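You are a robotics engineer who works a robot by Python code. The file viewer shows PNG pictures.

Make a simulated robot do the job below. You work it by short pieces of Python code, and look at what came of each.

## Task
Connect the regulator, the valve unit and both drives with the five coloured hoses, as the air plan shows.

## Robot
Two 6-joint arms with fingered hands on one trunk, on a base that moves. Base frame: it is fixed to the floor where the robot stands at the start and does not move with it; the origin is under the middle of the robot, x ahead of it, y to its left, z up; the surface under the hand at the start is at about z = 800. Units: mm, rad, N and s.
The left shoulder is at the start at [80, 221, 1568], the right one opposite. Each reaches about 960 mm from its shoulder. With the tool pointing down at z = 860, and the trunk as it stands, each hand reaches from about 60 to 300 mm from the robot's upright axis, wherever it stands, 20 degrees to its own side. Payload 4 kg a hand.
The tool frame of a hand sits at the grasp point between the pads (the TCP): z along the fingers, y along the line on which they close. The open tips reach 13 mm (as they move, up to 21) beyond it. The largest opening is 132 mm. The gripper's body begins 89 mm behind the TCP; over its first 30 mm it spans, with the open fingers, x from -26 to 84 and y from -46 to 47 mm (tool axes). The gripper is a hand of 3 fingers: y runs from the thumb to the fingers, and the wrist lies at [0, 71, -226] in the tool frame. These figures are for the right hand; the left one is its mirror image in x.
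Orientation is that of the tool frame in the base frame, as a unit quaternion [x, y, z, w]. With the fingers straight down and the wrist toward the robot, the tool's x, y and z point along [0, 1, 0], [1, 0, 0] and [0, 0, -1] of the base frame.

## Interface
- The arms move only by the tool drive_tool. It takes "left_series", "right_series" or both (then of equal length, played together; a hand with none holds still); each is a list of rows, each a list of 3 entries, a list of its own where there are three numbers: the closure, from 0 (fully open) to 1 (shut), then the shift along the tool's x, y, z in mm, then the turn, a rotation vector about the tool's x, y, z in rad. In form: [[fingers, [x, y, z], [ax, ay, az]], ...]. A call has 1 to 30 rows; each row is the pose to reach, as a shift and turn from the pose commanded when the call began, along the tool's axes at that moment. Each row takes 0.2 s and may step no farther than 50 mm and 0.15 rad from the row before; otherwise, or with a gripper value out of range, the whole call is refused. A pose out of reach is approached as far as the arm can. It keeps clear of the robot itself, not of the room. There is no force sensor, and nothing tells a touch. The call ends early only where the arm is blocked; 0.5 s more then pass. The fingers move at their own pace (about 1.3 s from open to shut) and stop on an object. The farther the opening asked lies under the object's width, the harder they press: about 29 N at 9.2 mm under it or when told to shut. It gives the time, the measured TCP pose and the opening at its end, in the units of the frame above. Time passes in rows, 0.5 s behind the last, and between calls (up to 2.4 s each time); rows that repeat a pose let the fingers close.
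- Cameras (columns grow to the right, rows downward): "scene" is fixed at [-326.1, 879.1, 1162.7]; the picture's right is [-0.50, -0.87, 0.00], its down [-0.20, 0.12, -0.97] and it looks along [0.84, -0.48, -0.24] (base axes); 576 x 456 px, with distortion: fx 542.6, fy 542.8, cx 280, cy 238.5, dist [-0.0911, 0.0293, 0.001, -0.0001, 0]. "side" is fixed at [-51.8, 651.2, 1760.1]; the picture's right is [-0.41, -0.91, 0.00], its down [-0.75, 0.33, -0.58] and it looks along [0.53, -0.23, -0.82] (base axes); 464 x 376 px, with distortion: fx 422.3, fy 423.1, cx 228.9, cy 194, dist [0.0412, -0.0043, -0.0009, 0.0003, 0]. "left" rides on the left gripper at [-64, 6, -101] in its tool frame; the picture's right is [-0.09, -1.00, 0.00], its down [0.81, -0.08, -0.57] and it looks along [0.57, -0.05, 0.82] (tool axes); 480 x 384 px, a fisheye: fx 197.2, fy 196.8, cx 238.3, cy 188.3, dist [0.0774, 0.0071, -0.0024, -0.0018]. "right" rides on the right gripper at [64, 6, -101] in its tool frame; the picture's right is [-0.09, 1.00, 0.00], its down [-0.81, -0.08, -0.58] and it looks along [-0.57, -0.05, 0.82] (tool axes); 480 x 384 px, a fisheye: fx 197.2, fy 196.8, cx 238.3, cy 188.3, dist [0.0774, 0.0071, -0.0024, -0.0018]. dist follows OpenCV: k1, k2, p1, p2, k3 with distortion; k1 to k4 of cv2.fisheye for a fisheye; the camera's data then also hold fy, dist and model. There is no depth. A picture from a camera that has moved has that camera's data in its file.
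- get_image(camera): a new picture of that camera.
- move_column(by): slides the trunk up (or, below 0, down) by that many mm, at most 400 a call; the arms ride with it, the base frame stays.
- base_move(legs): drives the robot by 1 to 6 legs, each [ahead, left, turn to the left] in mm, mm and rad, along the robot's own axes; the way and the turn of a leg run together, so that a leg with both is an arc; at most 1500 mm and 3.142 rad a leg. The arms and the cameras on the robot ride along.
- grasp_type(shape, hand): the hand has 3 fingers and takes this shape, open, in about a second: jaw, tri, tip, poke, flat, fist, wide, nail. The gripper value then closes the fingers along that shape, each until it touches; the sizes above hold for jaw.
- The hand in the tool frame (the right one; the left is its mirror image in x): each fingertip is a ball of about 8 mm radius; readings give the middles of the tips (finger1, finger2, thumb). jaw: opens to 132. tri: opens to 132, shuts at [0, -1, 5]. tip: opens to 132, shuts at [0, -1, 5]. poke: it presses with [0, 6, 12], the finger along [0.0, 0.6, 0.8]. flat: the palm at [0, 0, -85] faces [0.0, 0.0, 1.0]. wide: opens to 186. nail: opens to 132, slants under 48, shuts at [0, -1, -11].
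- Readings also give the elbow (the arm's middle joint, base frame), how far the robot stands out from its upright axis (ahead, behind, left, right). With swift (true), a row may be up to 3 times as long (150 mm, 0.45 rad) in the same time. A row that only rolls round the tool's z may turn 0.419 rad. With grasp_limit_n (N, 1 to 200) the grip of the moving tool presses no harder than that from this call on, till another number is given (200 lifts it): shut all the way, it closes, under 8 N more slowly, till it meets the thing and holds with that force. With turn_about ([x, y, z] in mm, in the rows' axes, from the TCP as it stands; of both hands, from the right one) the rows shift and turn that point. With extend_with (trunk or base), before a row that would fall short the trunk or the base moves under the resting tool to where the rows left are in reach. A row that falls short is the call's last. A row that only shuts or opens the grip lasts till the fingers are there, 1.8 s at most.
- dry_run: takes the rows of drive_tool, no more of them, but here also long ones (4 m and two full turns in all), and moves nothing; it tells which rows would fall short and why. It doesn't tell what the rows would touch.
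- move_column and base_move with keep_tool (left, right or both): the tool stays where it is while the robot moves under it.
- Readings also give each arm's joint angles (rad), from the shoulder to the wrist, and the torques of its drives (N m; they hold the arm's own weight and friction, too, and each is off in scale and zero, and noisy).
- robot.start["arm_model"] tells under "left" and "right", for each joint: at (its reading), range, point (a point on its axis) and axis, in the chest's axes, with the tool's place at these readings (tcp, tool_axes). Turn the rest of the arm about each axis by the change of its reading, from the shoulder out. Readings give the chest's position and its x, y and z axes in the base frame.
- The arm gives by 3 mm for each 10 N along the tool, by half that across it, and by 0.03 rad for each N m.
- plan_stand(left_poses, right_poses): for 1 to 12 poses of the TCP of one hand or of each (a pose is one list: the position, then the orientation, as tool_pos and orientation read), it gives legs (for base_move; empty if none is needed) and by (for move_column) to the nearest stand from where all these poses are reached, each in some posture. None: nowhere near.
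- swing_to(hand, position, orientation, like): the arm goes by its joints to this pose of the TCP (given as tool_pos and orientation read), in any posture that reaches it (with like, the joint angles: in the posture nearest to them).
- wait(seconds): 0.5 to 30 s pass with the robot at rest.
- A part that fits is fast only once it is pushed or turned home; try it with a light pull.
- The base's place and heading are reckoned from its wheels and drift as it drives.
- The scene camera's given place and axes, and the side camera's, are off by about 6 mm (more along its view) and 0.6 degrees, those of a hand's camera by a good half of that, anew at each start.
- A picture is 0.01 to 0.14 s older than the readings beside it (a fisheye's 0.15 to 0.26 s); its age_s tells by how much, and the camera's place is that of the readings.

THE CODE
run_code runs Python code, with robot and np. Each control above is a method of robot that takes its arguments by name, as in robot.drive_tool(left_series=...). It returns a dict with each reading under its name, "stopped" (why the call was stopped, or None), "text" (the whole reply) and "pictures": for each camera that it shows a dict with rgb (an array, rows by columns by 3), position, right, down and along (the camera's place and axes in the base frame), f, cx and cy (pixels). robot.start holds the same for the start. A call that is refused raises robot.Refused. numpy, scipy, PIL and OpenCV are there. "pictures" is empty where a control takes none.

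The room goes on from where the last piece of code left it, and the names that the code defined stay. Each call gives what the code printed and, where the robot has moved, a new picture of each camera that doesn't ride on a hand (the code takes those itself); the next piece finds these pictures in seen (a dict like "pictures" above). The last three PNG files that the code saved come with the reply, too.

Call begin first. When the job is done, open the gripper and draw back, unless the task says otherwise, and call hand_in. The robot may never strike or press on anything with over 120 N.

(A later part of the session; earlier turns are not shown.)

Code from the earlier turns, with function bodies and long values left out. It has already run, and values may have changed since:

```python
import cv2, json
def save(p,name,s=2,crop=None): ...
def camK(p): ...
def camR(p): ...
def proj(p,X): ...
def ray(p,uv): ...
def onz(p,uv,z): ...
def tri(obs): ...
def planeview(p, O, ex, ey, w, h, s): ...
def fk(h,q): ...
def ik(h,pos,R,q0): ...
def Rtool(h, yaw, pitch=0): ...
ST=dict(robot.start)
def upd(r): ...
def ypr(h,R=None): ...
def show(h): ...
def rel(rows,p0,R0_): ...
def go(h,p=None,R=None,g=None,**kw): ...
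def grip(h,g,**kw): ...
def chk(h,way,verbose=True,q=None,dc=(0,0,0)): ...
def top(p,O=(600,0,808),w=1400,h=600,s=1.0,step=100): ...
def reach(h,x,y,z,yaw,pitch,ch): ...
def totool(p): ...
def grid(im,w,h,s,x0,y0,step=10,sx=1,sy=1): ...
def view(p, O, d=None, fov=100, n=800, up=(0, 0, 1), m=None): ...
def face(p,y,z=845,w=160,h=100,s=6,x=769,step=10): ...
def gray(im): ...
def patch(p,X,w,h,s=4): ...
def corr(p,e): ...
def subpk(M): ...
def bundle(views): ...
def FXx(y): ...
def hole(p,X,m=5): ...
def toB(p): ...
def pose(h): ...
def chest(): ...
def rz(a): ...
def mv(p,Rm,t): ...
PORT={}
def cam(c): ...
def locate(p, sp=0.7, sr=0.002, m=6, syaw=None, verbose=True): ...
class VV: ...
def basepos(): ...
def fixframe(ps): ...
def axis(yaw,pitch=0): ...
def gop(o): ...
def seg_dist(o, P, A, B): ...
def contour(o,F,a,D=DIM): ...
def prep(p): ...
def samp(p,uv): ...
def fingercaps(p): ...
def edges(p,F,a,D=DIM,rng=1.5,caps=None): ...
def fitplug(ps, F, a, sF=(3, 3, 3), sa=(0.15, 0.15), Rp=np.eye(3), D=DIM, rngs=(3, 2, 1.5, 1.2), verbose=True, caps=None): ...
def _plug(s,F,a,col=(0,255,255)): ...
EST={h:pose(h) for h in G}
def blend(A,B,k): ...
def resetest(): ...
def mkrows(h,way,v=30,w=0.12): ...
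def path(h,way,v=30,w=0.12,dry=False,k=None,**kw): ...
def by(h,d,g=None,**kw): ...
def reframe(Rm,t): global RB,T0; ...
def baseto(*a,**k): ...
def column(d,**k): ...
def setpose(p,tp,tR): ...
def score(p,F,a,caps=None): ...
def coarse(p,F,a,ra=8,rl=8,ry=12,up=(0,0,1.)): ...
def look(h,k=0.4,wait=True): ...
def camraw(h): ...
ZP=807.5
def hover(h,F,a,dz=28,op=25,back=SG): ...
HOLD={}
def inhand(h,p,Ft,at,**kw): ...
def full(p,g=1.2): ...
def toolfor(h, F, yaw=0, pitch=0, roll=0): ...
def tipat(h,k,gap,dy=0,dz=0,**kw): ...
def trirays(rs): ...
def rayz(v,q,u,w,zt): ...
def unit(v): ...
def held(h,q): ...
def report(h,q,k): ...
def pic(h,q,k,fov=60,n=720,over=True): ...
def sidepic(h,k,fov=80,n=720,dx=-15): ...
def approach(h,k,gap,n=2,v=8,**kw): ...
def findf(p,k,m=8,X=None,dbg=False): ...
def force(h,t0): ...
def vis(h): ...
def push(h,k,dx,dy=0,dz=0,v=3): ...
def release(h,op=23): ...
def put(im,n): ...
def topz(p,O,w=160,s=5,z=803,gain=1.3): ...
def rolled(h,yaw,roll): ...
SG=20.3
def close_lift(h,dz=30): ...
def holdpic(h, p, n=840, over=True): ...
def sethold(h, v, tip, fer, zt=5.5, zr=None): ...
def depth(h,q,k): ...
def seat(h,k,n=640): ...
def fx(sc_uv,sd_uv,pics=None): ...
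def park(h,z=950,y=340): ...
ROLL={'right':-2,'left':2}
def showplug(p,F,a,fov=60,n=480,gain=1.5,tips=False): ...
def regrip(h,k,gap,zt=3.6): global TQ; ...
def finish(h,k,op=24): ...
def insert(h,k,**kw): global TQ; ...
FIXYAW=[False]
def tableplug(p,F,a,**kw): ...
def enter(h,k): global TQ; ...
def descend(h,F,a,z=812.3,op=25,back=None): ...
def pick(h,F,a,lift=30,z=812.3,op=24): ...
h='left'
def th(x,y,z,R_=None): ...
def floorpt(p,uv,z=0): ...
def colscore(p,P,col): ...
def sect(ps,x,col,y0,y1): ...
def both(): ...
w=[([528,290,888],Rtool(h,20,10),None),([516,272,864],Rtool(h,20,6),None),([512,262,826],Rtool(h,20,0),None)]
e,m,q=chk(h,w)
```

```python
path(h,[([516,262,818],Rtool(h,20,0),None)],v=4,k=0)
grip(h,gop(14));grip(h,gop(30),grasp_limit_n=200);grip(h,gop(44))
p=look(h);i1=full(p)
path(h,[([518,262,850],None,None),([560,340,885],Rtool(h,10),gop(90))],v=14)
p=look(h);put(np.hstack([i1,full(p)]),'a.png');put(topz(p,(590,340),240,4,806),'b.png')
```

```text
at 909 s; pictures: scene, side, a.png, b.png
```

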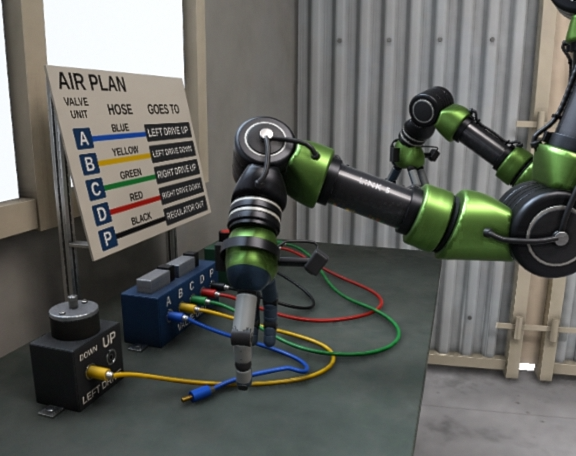

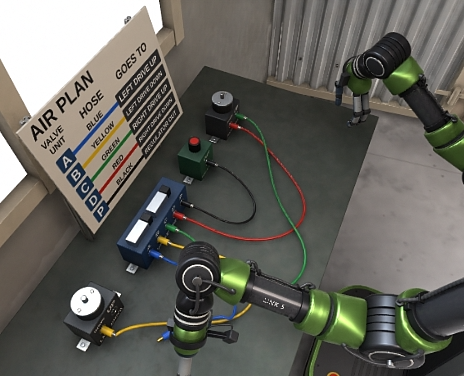

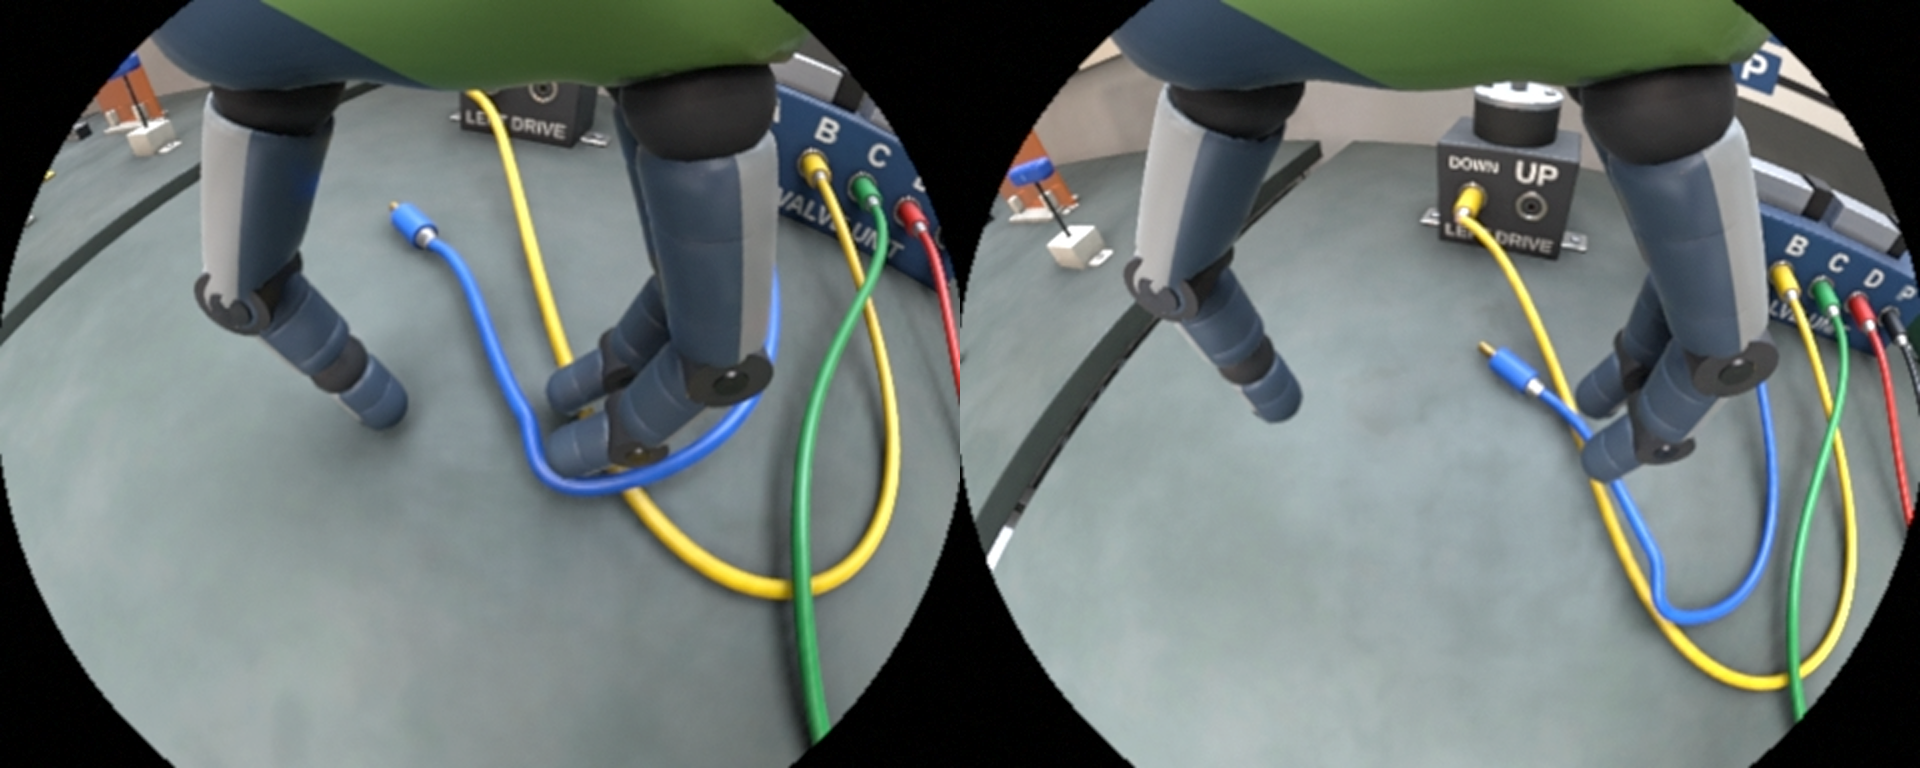

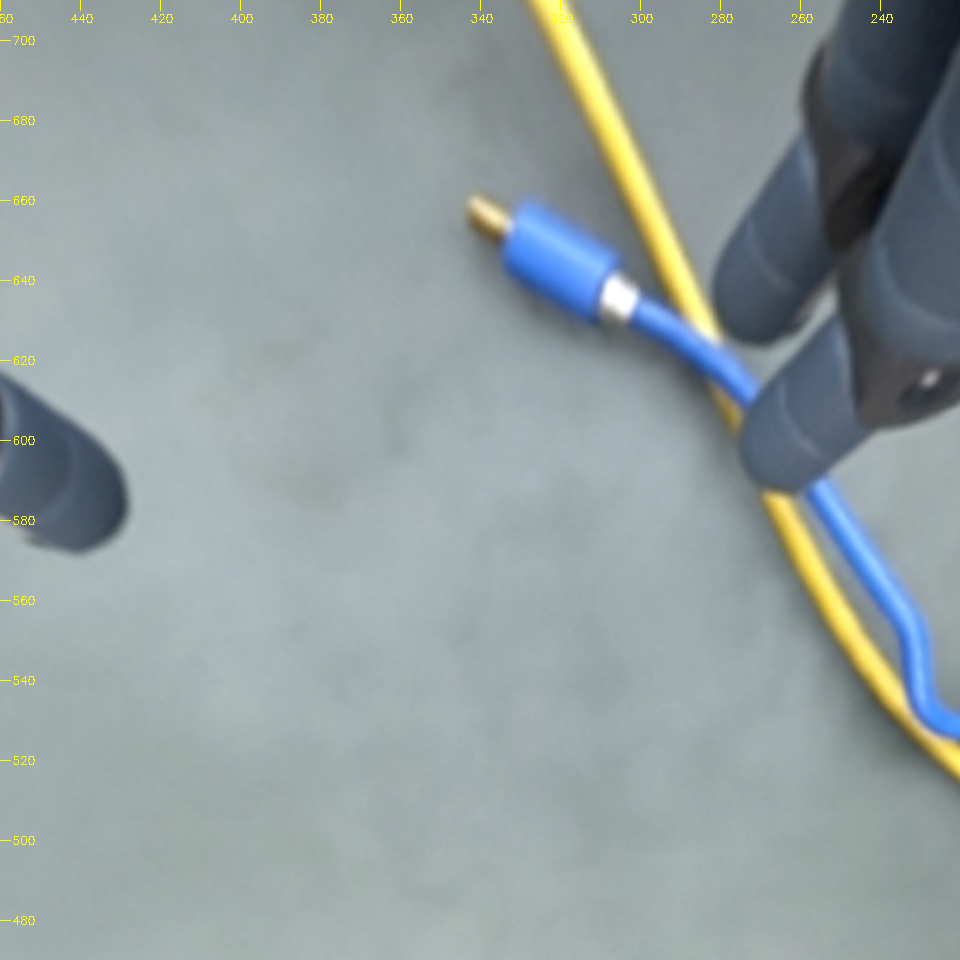

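```python
p1=vis(h)
w=[([590,235,895],Rtool(h,0),gop(125))]
e,m,q=chk(h,w);path(h,w);p3=vis(h)
w=[([600,290,880],Rtool(h,0),gop(125))]
e,m,q=chk(h,w);path(h,w);p2=vis(h)
for x in range(540,701,12): print('blue',np.array(sect([p2,p3],x,'b',205,350)),'yellow',np.array(sect([p2,p3],x,'y',190,400)))
put(np.hstack([full(p2),full(p3)]),'a.png');put(topz(p2,(610,290),200,5,808),'b.png')
```

```text
loc ['LDOWN', 'LUP'] [0.12 0.33 0.2 ] [-0.   -0.01  0.01] rms 0.05
left worst 0.0 margin 0.13 q [-0.05  0.22  0.    1.72 -0.74 -1.88 -1.77]
loc ['A', 'LUP', 'LDRIVE'] [ 0.04 -0.   -0.14] [ 0.02  0.   -0.01] rms 0.03
left worst 0.0 margin 0.19 q [ 0.08  0.23  0.    1.65 -0.71 -1.76 -1.83]
loc ['LDOWN', 'LUP', 'LDRIVE'] [ 0.2  -0.67  0.26] [-0.01 -0.01 -0.01] rms 0.04
blue [540.   237.   820.     1.88] yellow [540. 190. 800.   0.]
blue [552.   241.   819.     2.07] yellow [552.   247.   807.     1.15]
blue [564.   249.   819.     2.01] yellow [564.   255.   809.     0.91]
blue [576.   255.   816.     1.97] yellow [576.   261.   808.     0.62]
blue [588.   262.   815.     1.98] yellow [588.   268.   809.     0.23]
blue [600.   269.   813.     2.03] yellow [600. 190. 800.   0.]
blue [612.   279.   814.     2.07] yellow [612. 190. 800.   0.]
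blue [624.   310.   834.     2.19] yellow [624.   284.   818.     0.82]
blue [636.   317.   814.     2.25] yellow [636.   289.   805.     1.69]
blue [648.   328.   800.     2.25] yellow [648.   296.   807.     1.67]
blue [660.   331.   800.     1.62] yellow [660.   303.   811.     1.54]
blue [672. 205. 800.   0.] yellow [672.   310.   813.     1.58]
blue [684. 205. 800.   0.] yellow [684.   318.   817.     1.49]
blue [696. 205. 800.   0.] yellow [696.   328.   826.     1.49]
at 913 s; pictures: scene, side, a.png, b.png
```

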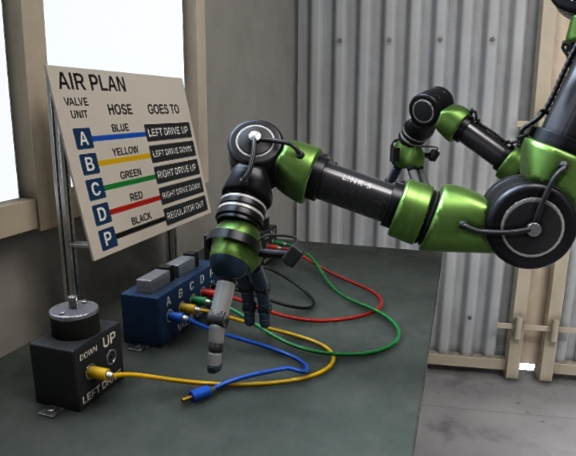

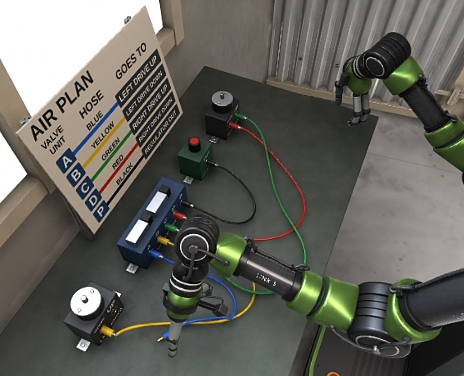

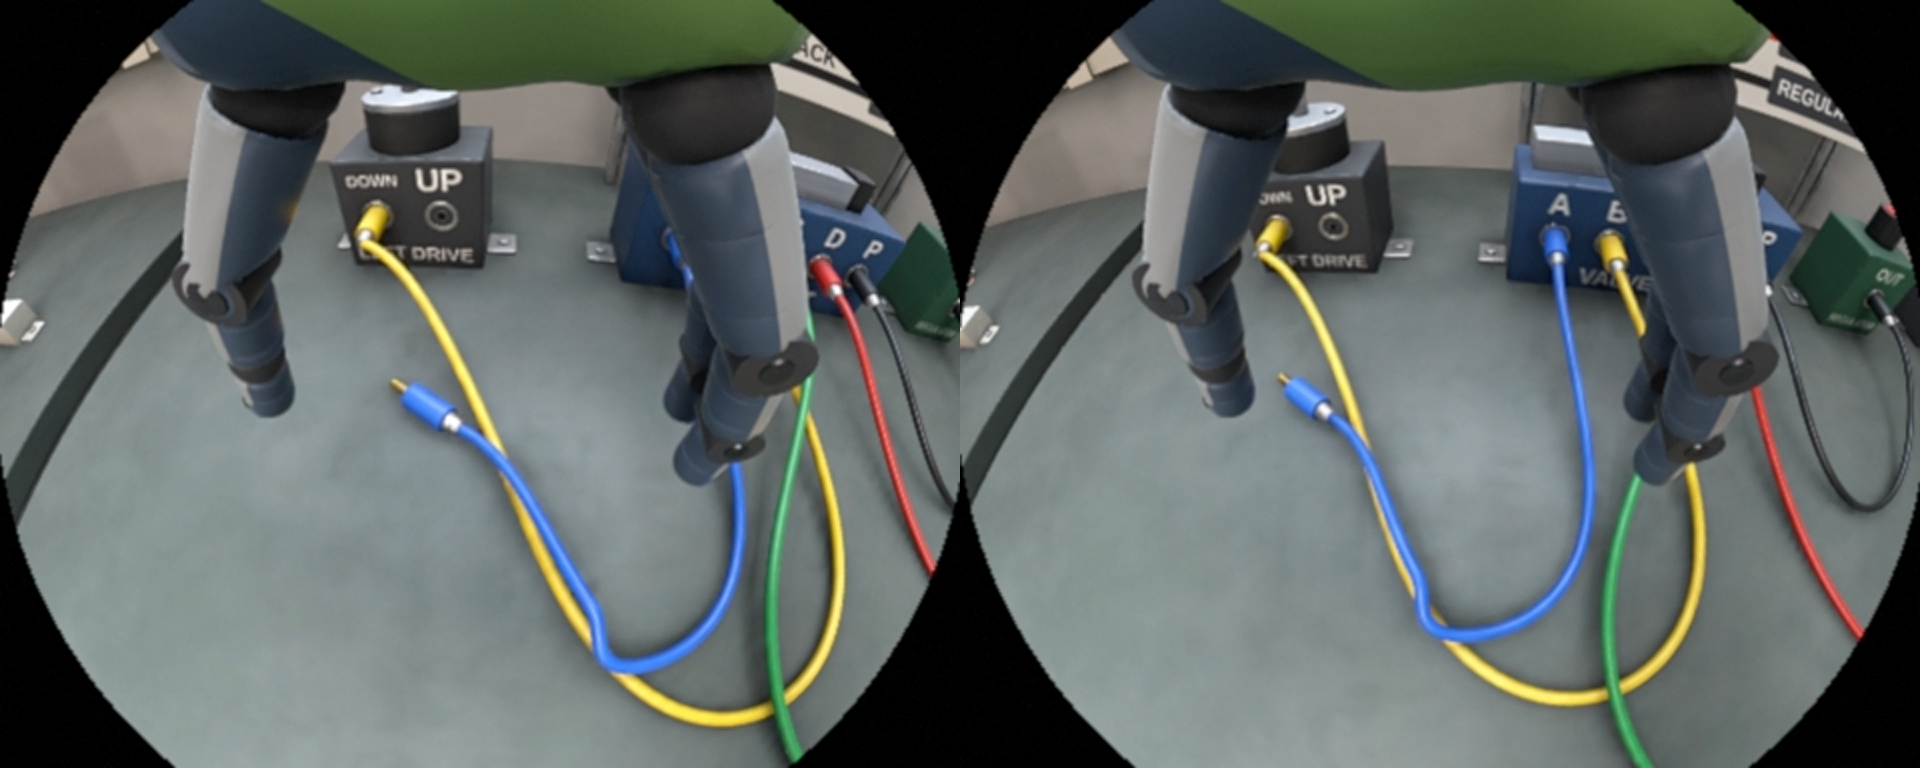

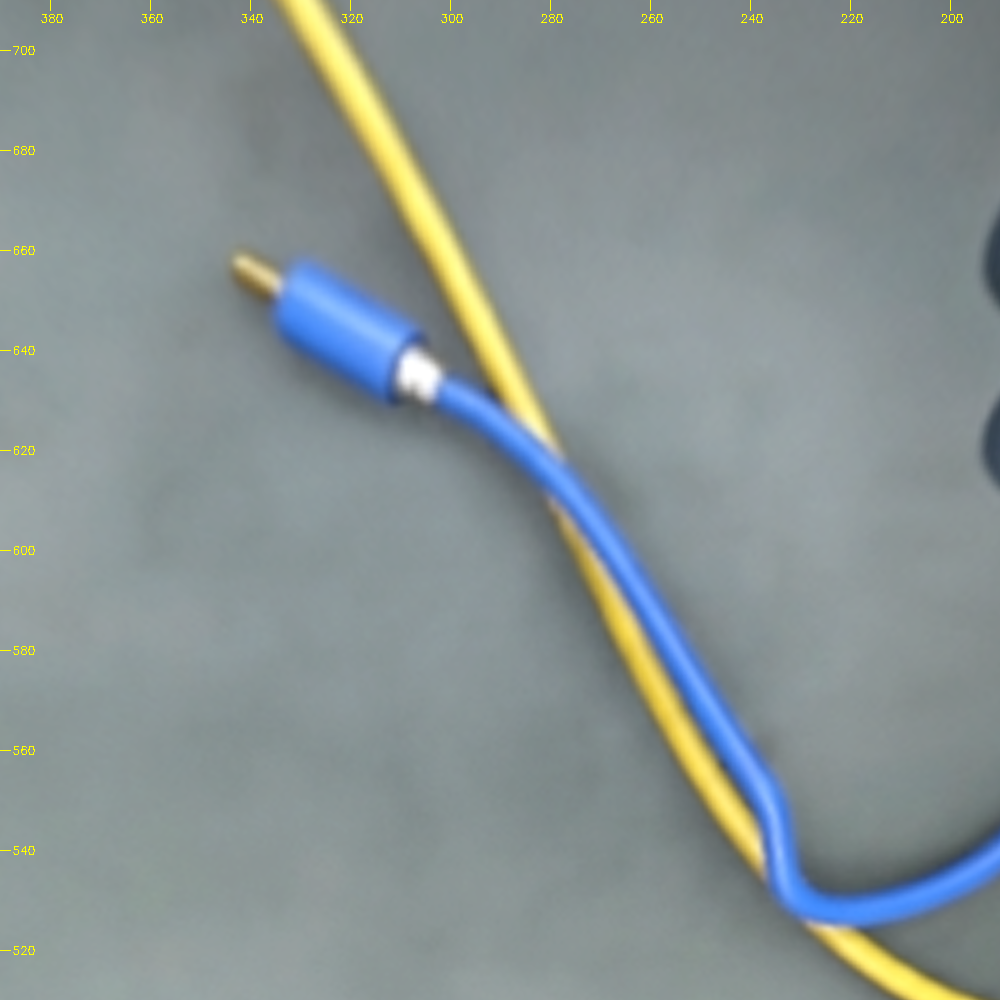

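```python
park('left',z=1010,y=280);show('left')
h='right';F=np.array([651,331,ZP]);a=axis(58.6)
b,ang=basepos()
for by in (400,430,460):
    d=np.array([0,by-b[1],0])
    w=[(np.array([620,300,900])-d,Rtool(h,30),None),(F-SG*a+[0,0,5]-d,Rtool(h,58),None),(F-SG*a+[0,0,45]-d,None,None),(np.array([700,331,851])-d,Rtool(h,0),None),(np.array([752,331,851])-d,None,None)]
    print(by,end=' ');chk(h,w)
```

```text
left worst 0.0 margin 0.11 q [ 0.04 -0.08  0.    2.46 -0.46 -1.8  -2.64]
left t 915.1 pos [ 462.27  248.15 1009.2 ] ypr [-45.61   0.11   0.01] open 65.6 q [ 0.04 -0.1   0.    2.46 -0.46 -1.77 -2.63]
400 right worst 4.5 margin 0.18 q [-0.36  1.02  0.    0.21 -0.65 -1.51 -1.08]
430 right worst 0.0 margin 0.22 q [-0.31  0.94  0.    0.36 -0.66 -1.56 -1.17]
460 right worst 0.0 margin 0.23 q [-0.27  0.85  0.    0.54 -0.67 -1.6  -1.26]
at 915 s; pictures: scene, side
```

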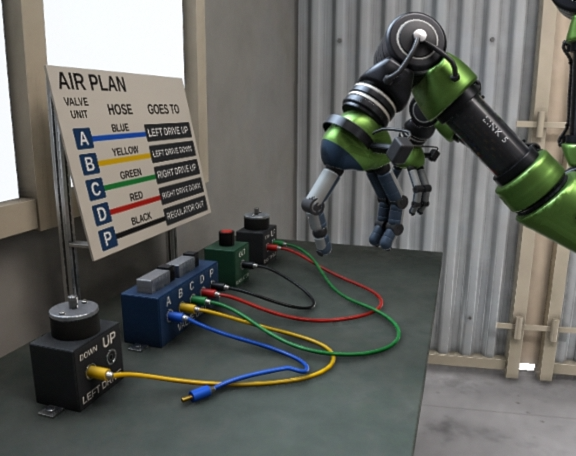

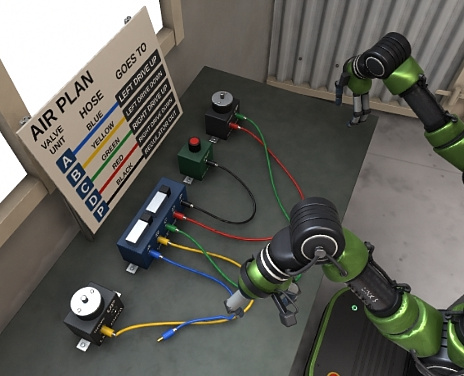

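```python
baseto(60,470)
w=[([560,250,930],Rtool(h,25),gop(70)),([610,280,885],Rtool(h,10),gop(70))]
e,m,q=chk(h,w)
if e<2:
    path(h,w);upd(robot.wait(seconds=0.7));r=fixframe([cam(h)]);print(basepos())
    FIXYAW[0]=False
    p,F,a=hover(h,F,a,dz=34,op=22);print(F,np.degrees(np.arctan2(a[1],a[0])))
    put(np.hstack([showplug(p,F,a,80,800,tips=True),topz(p,(640,310),160,5,807)]),'a.png')
```

```text
base (array([ 56.61, 471.09]), np.float64(-0.0020310109967919265)) 918.3
right worst 0.0 margin 0.17 q [-0.22  0.27  0.    1.61 -0.73 -1.83 -1.75]
loc ['LDOWN', 'LUP', 'LDRIVE'] [ 0.07  0.82 -0.36] [0.   0.04 0.08] rms 0.04
frame shift [-0.19  0.55] 0.04212574995907656 3
(array([ 56.41, 471.78]), np.float64(-0.0012957779601341368))
right worst 0.0 margin 0.29 q [-0.22  0.21  0.    1.57 -0.49 -1.27 -2.35]
plug F [648.98 331.82 807.48] yaw 59.9 pitch -0.1 n 55 med 0.31
[648.98 331.82 807.48] 59.86829502844924
at 924 s; pictures: scene, side, a.png
```

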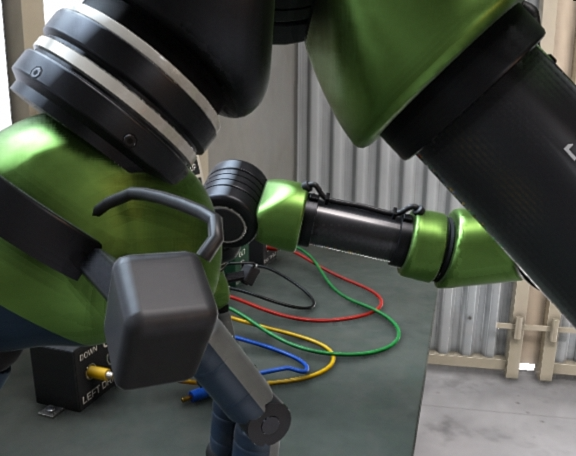

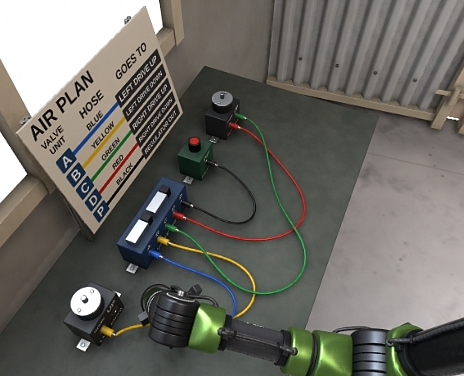

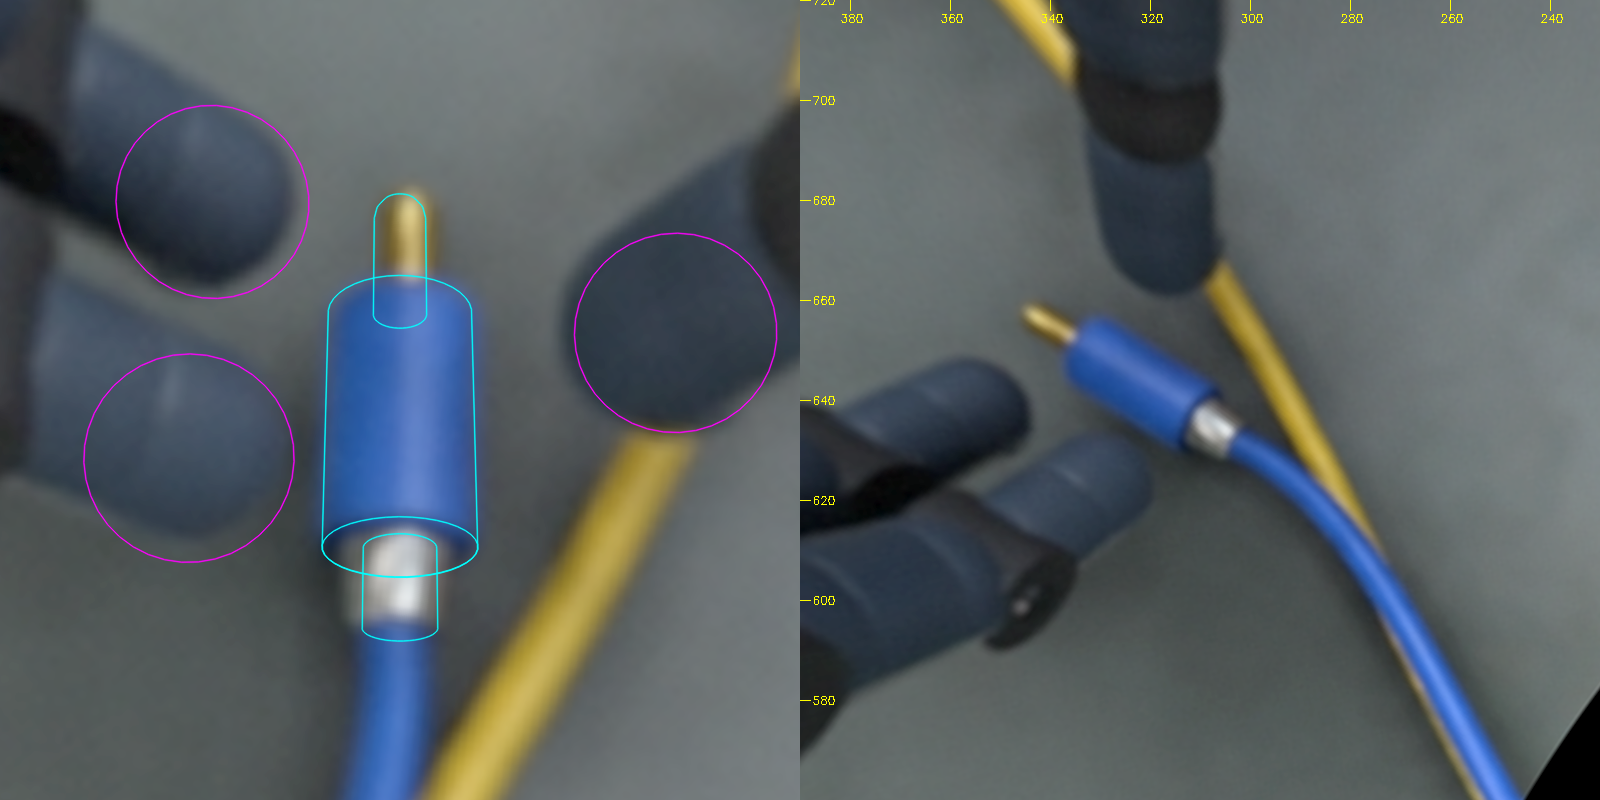

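```python
a=axis(58.8);nl=np.array([-a[1],a[0],0]);F=np.array([649.6,331.5,ZP])
Rg=rolled(h,58.8,ROLL[h])
P0=F+1.0*a+1.2*nl
path(h,[([P0[0],P0[1],830],Rg,gop(22)),([P0[0],P0[1],813.5],None,None)],v=6,k=0)
cmd=EST[h];p=look(h,0.7);EST[h]=(np.r_[EST[h][0][:2],cmd[0][2]],cmd[1])
F,a=tableplug(p,F,a,ra=3,rl=3,ry=4);i1=showplug(p,F,a,90,800,tips=True);print('in tool',p['tR'].T@(F-p['tp']))
a[2]=0;a=unit(a);nl=np.array([-a[1],a[0],0]);P1=F-SG*a+0.8*nl
path(h,[([P1[0],P1[1],813.0],None,None),([P1[0],P1[1],812.3],None,None)],v=4,k=0)
cmd=EST[h];p=look(h,0.7);EST[h]=(np.r_[EST[h][0][:2],cmd[0][2]],cmd[1])
F,a=tableplug(p,F,a,ra=3,rl=4,ry=6);print('in tool',p['tR'].T@(F-p['tp']),p['tR'].T@a,p['tips'].tolist());show(h)
put(np.hstack([i1,showplug(p,F,a,90,800,tips=True)]),'a.png')
```

```text
plug F [649.38 330.94 807.41] yaw 63.7 pitch -0.3 n 53 med 0.35
in tool [ 1.23 -1.03  7.06]
plug F [652.07 329.14 807.36] yaw 63.1 pitch -0.2 n 47 med 0.23
in tool [-18.08  -1.22   6.5 ] [-1.    0.08  0.  ] [[12.9, 18.7, 4.9], [-11.6, 18.4, 4.4], [-0.3, -19.5, 3.8]]
right t 929.1 pos [642.09 315.12 814.7 ] ypr [58.42  0.2  -1.8 ] open 22.6 q [-0.23  0.18  0.    1.51 -0.53 -1.18 -2.28]
at 929 s; pictures: scene, side, a.png
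```

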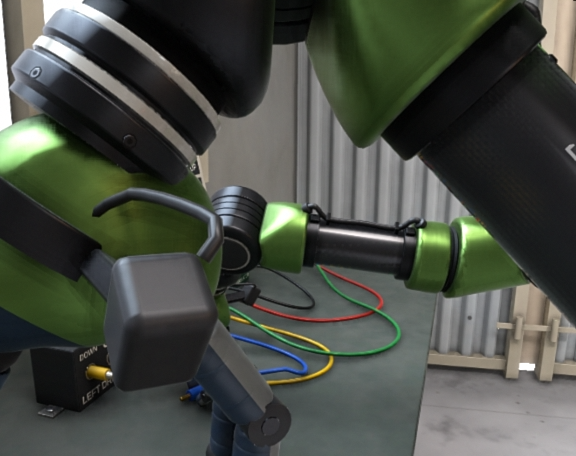

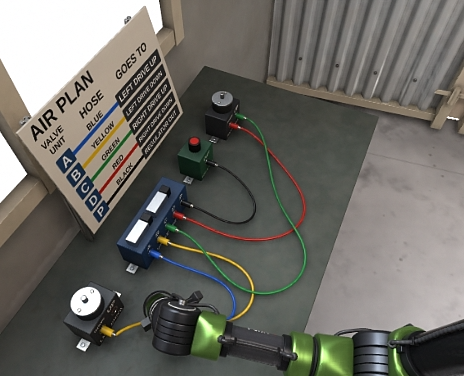

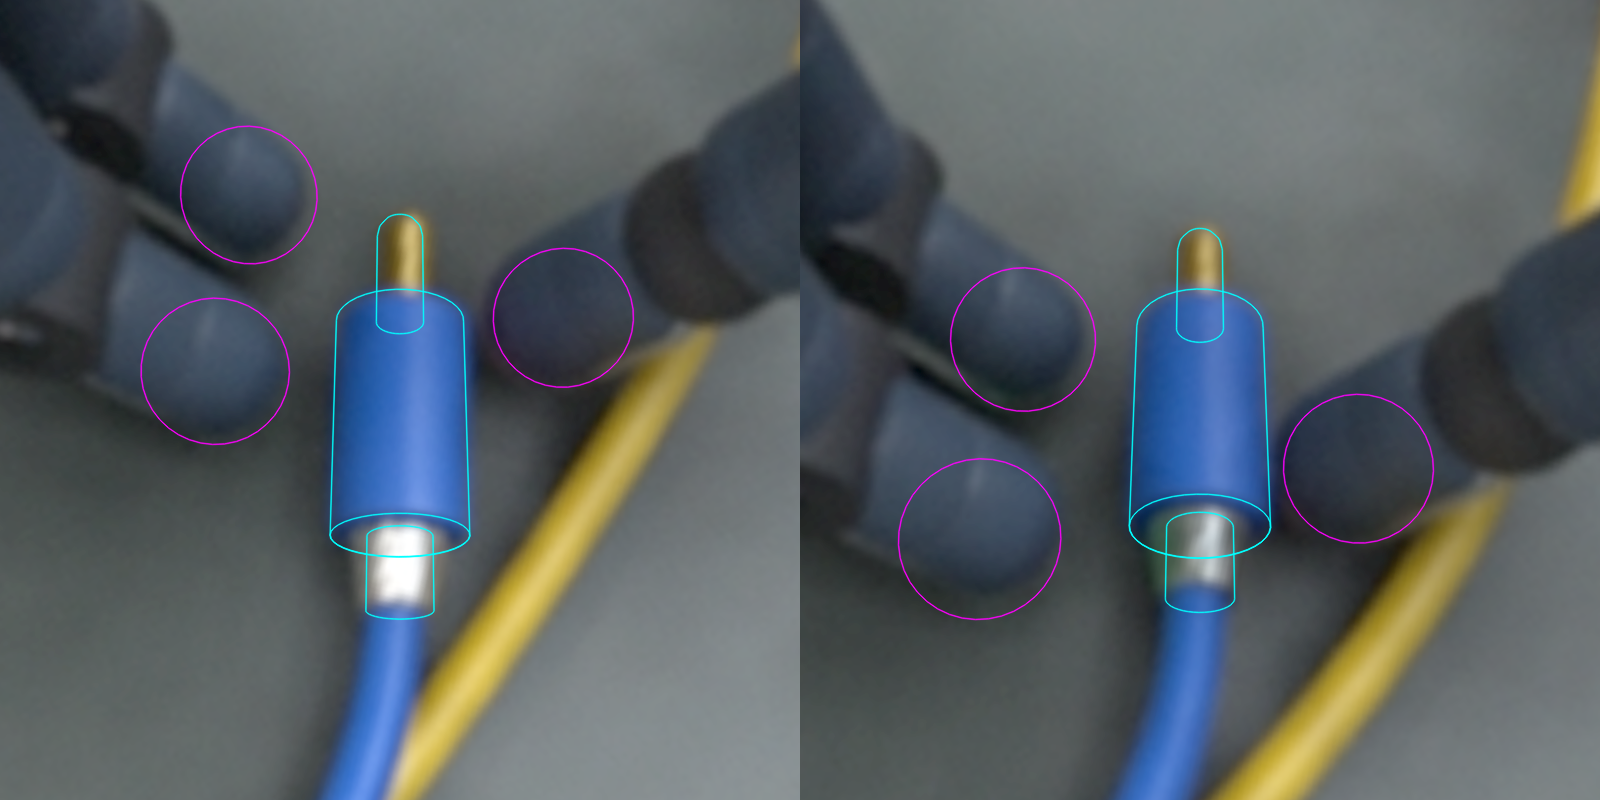

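```python
a[2]=0;a=unit(a);yw=np.degrees(np.arctan2(a[1],a[0]));P1=F-SG*a
path(h,[([P1[0],P1[1],813.0],rolled(h,yw-1,ROLL[h]),None),([P1[0],P1[1],812.3],None,None)],v=3,k=0)
cmd=EST[h];p=look(h,0.7);EST[h]=(np.r_[EST[h][0][:2],cmd[0][2]],cmd[1])
F,a=tableplug(p,F,a,ra=3,rl=4,ry=6);Ft=p['tR'].T@(F-p['tp']);print('in tool',Ft,p['tR'].T@a,p['tips'].tolist())
i1=showplug(p,F,a,80,840,tips=True)
if abs(-Ft[0]-SG)<1.4 and abs(Ft[1])<2.2 and Ft[2]<7.5:
    p=close_lift(h,30);v=holdpic(h,p);put(np.hstack([i1,v.im]),'a.png')
else: put(i1,'a.png');print('NOT CLOSED')
```

```text
plug F [652.37 330.03 807.32] yaw 63.6 pitch -0.1 n 54 med 0.28
in tool [-21.65   0.04   7.12] [-1.    0.03  0.  ] [[12.0, 19.8, 5.1], [-11.0, 18.6, 5.4], [-0.3, -19.5, 3.8]]
open 11.1 tips [[12.5, 10.5, 5.0], [-11.9, 12.9, 4.8], [-0.6, -11.7, 1.9]]
at 934 s; pictures: scene, side, a.png
```

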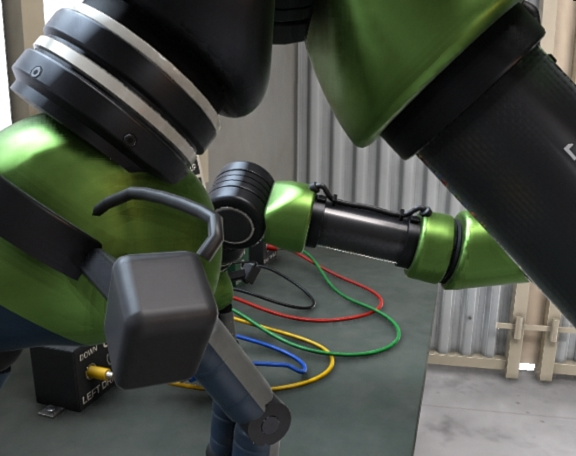

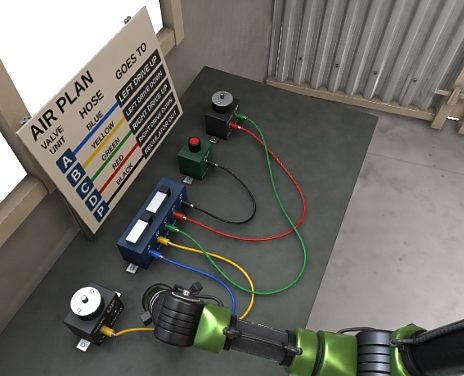

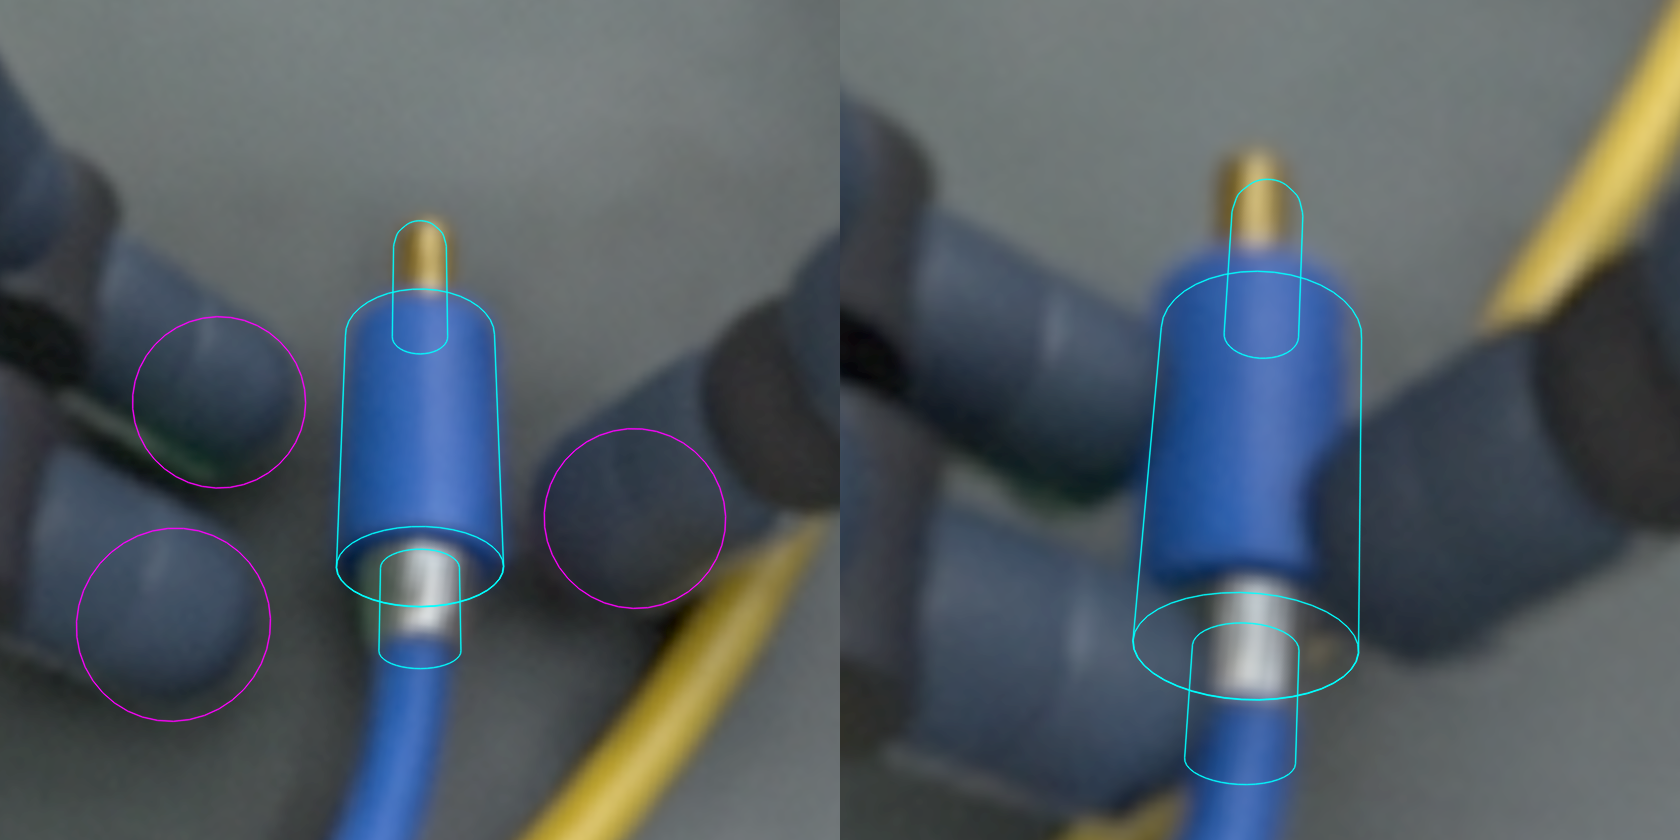

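```python
sethold(h,v,(413,147),(408,702),6.6,5.6);HOLD[h]=(HOLD[h][0]-0.5*HOLD[h][1],HOLD[h][1])
P,R=tipat(h,'LU',12)
w=[([650,318,864],Rtool(h,45),None),(P+[-12,0,13],R,None),(P,R,None)]
e,m,q=chk(h,w)
if e<2:
    path(h,w,v=12,w=0.1,k=0.3)
    q=vis(h);report(h,q,'LU');EST[h]=(q['tp'],q['tR'])
    v=holdpic(h,q);put(np.hstack([pic(h,q,'LU',n=840).im,v.im]),'a.png')
```

```text
hold [-24.09   0.56   6.35] [-1.0, -0.009, 0.021] length 50.5
right worst 0.0 margin 0.24 q [-0.26  0.64  0.    0.92 -0.69 -1.71 -1.36]
loc ['A', 'B', 'C', 'LUP'] [ 0.99 -1.32 -1.2 ] [0.01 0.01 0.06] rms 0.08
tip-port [-11.22  -0.99  -1.63] yaw 0.2 pitch -0.1 open 11.1 tips [[12.5, 10.5, 5.0], [-11.9, 12.9, 4.8], [0.0, -11.4, 2.4]]
at 938 s; pictures: scene, side, a.png
```

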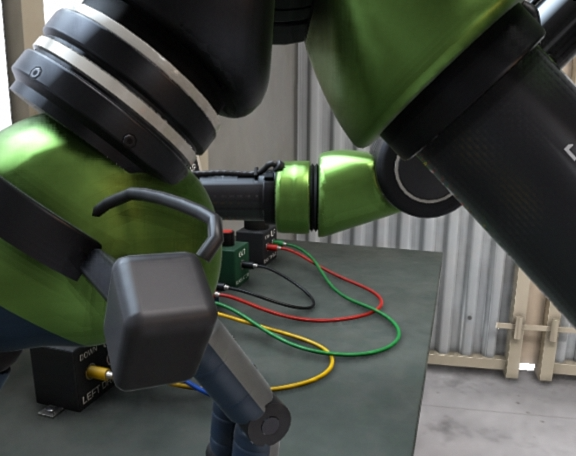

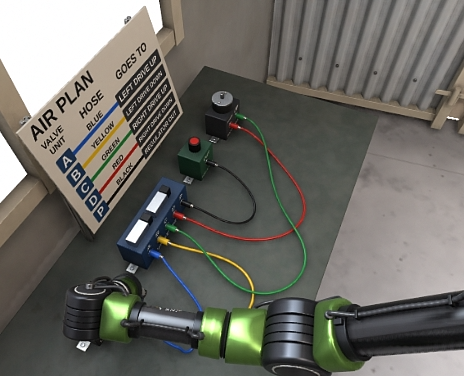

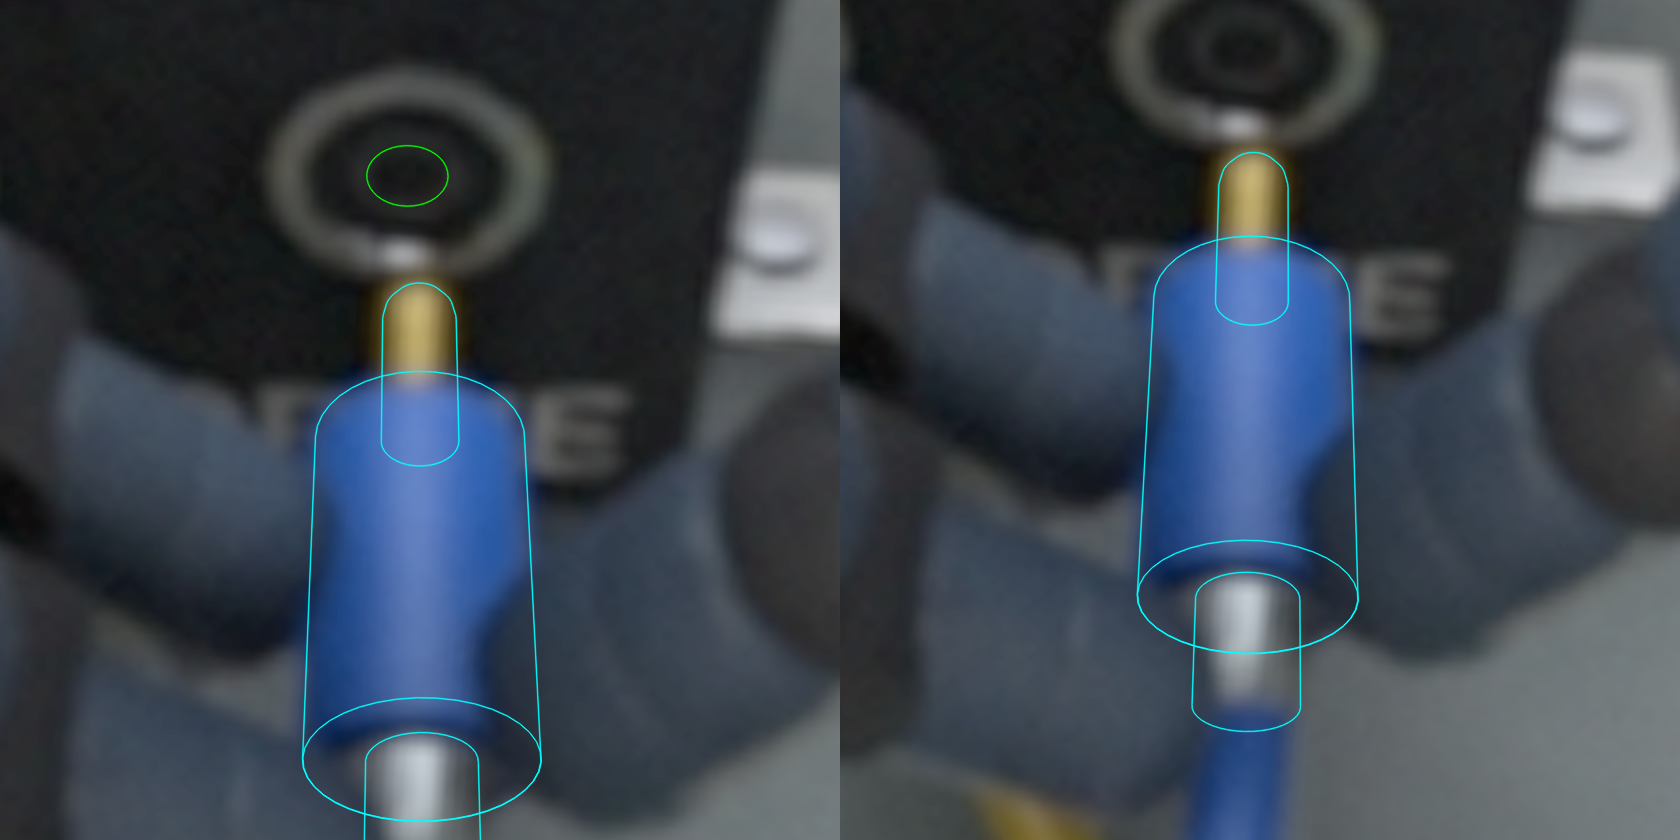

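```python
ok=insert(h,'LU');print(ok,ST[h+'_opening'])
```

```text
loc ['A', 'B', 'LUP'] [ 1.65 -0.43 -0.95] [-0.04  0.01  0.07] rms 0.05
tip-port [-3.58  0.35 -0.28] yaw -0.1 pitch -0.2 open 11.1 tips [[12.5, 10.5, 5.0], [-11.9, 12.9, 4.8], [0.0, -11.4, 2.4]]
loc ['A', 'B', 'LUP'] [-0.03 -0.61 -0.02] [-0.08  0.    0.04] rms 0.05
tip-port [-3.35 -0.58  0.34] yaw -0.0 pitch 0.1 open 11.1 tips [[12.5, 10.5, 5.0], [-11.9, 12.9, 4.8], [0.0, -11.4, 2.4]]
loc ['A', 'B', 'LUP'] [ 0.91 -0.31 -0.01] [ 0.07 -0.01 -0.04] rms 0.05
tip-port [-1.88 -0.01  0.56] yaw -0.1 pitch 0.1 open 11.1 tips [[12.5, 10.5, 5.0], [-11.9, 12.9, 4.8], [0.0, -11.4, 2.4]]
loc ['A', 'B', 'LUP'] [ 0.03 -0.39 -0.69] [-0.    0.01  0.02] rms 0.02
tip-port [ 4.7  -0.06  0.01] yaw -0.1 pitch 0.1 open 11.1 tips [[12.5, 10.5, 5.0], [-11.9, 12.9, 4.8], [0.0, -11.4, 2.4]]
behind command [0.81 0.02 0.55] reading [ 2.1  -1.03  0.33] force [2.51 0.62 0.34]
loc ['A', 'LUP'] [ 0.49 -0.33 -1.35] [-0.04  0.01  0.06] rms 0.07
tip-port [ 9.58 -0.19 -0.05] yaw -0.0 pitch -0.1 open 11.1 tips [[12.5, 10.5, 5.0], [-11.9, 12.9, 4.8], [0.0, -11.4, 2.4]]
behind command [2.9  0.21 0.48] reading [ 3.49  0.5  -1.17] force [ 6.58  0.55 -0.38]
loc ['A', 'LUP'] [ 0.05 -0.97 -0.36] [-0.07  0.01  0.05] rms 0.08
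tip-port [10.91 -0.04 -0.9 ] yaw -0.2 pitch -0.3 open 11.1 tips [[12.5, 10.5, 5.0], [-11.9, 12.9, 4.8], [0.0, -11.4, 2.4]]
behind command [ 4.55 -0.04  1.21] reading [ 4.68 -1.37  0.33] force [11.77  1.78 -1.55]
loc ['A', 'LUP'] [ 0.6  -0.46 -0.98] [-0.04  0.01  0.07] rms 0.07
tip-port [11.86 -0.18 -0.91] yaw -0.2 pitch -0.5 open 11.1 tips [[12.5, 10.5, 5.0], [-11.9, 12.9, 4.8], [0.0, -11.4, 2.4]]
behind command [6.58 0.09 1.1 ] reading [ 7.18  0.07 -0.77] force [15.06  1.34 -1.19]
loc ['A', 'LUP'] [ 0.08 -0.51 -0.92] [-0.02  0.01  0.03] rms 0.04
tip-port [16.05 -0.16 -0.58] yaw -0.1 pitch -0.4 open 11.2 tips [[12.5, 10.5, 5.0], [-11.9, 12.9, 4.8], [0.0, -11.4, 2.4]]
behind command [5.41 0.12 0.84] reading [5.82 0.44 0.23] force [14.13  1.77 -1.96]
--- pull
loc ['A', 'LUP'] [ 1.76 -0.41 -0.68] [0.02 0.   0.01] rms 0.03
tip-port [15.05 -0.08  0.53] yaw -0.1 pitch 0.2 open 11.1 tips [[12.5, 10.5, 5.0], [-11.9, 12.9, 4.8], [0.0, -11.4, 2.4]]
behind command [-2.49  0.08  0.11] reading [-2.06 -0.45 -1.47] force [-5.93  1.55  2.25]
HOME 16.0 PULLED 15.0 with -5.9 N
True 11.1
at 951 s; pictures: scene, side, a.png
```

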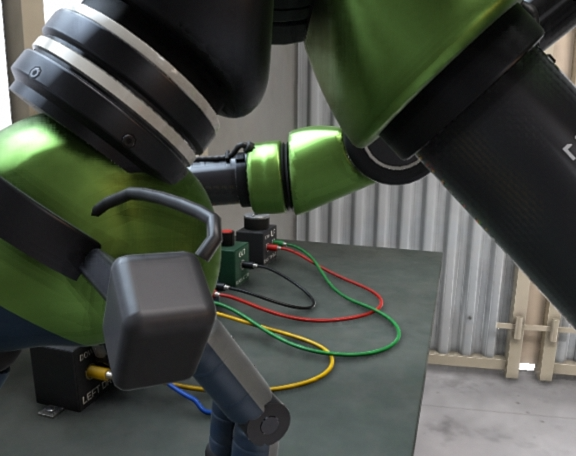

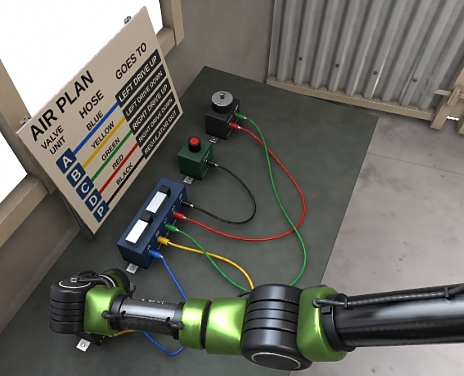

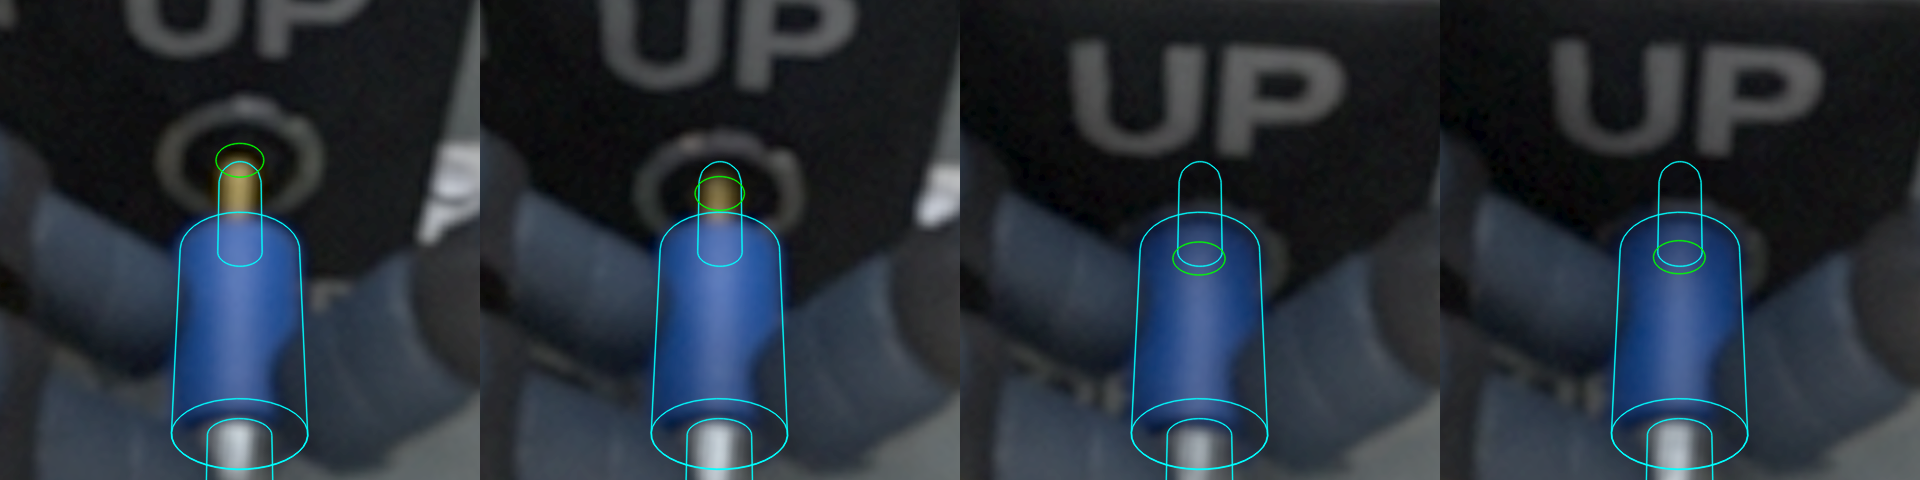

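```python
release(h,22)
i0=seat(h,'LU')
w=[([700,335,915],None,None),([690,335,915],Rtool(h,3),gop(110))]
e,m,q=chk(h,w)
if e<2: path(h,w)
def seats(h,ks,n=480):
    q=vis(h);ims=[]
    for k in ks:
        F_,a_=PORT[k].copy(),np.array([1.,0,0]);v=VV(q,F_-10*a_,70,n,(1,0,0),1.6);v.plug(F_,a_);im=v.im.copy();cv2.putText(im,k,(8,28),0,0.9,(255,255,255),2);ims.append(im)
    return q,ims
q,ims=seats(h,['LD','LU'],640);put(np.hstack([i0]+ims),'a.png');put(full(q),'b.png')
```

```text
open 21.1 [[12.1, 19.6, 5.1], [-12.5, 18.4, 5.4], [-0.4, -19.3, 4.3]]
loc ['A', 'B', 'C', 'LUP'] [-0.15 -0.13 -0.63] [-0.01  0.01  0.03] rms 0.03
right worst 0.0 margin 0.11 q [-0.27  0.56  0.    1.26 -0.72 -1.9  -1.56]
loc ['B', 'C', 'LDOWN', 'LUP'] [ 0.28 -0.16 -0.13] [-0.01 -0.    0.02] rms 0.05
at 958 s; pictures: scene, side, a.png, b.png
```

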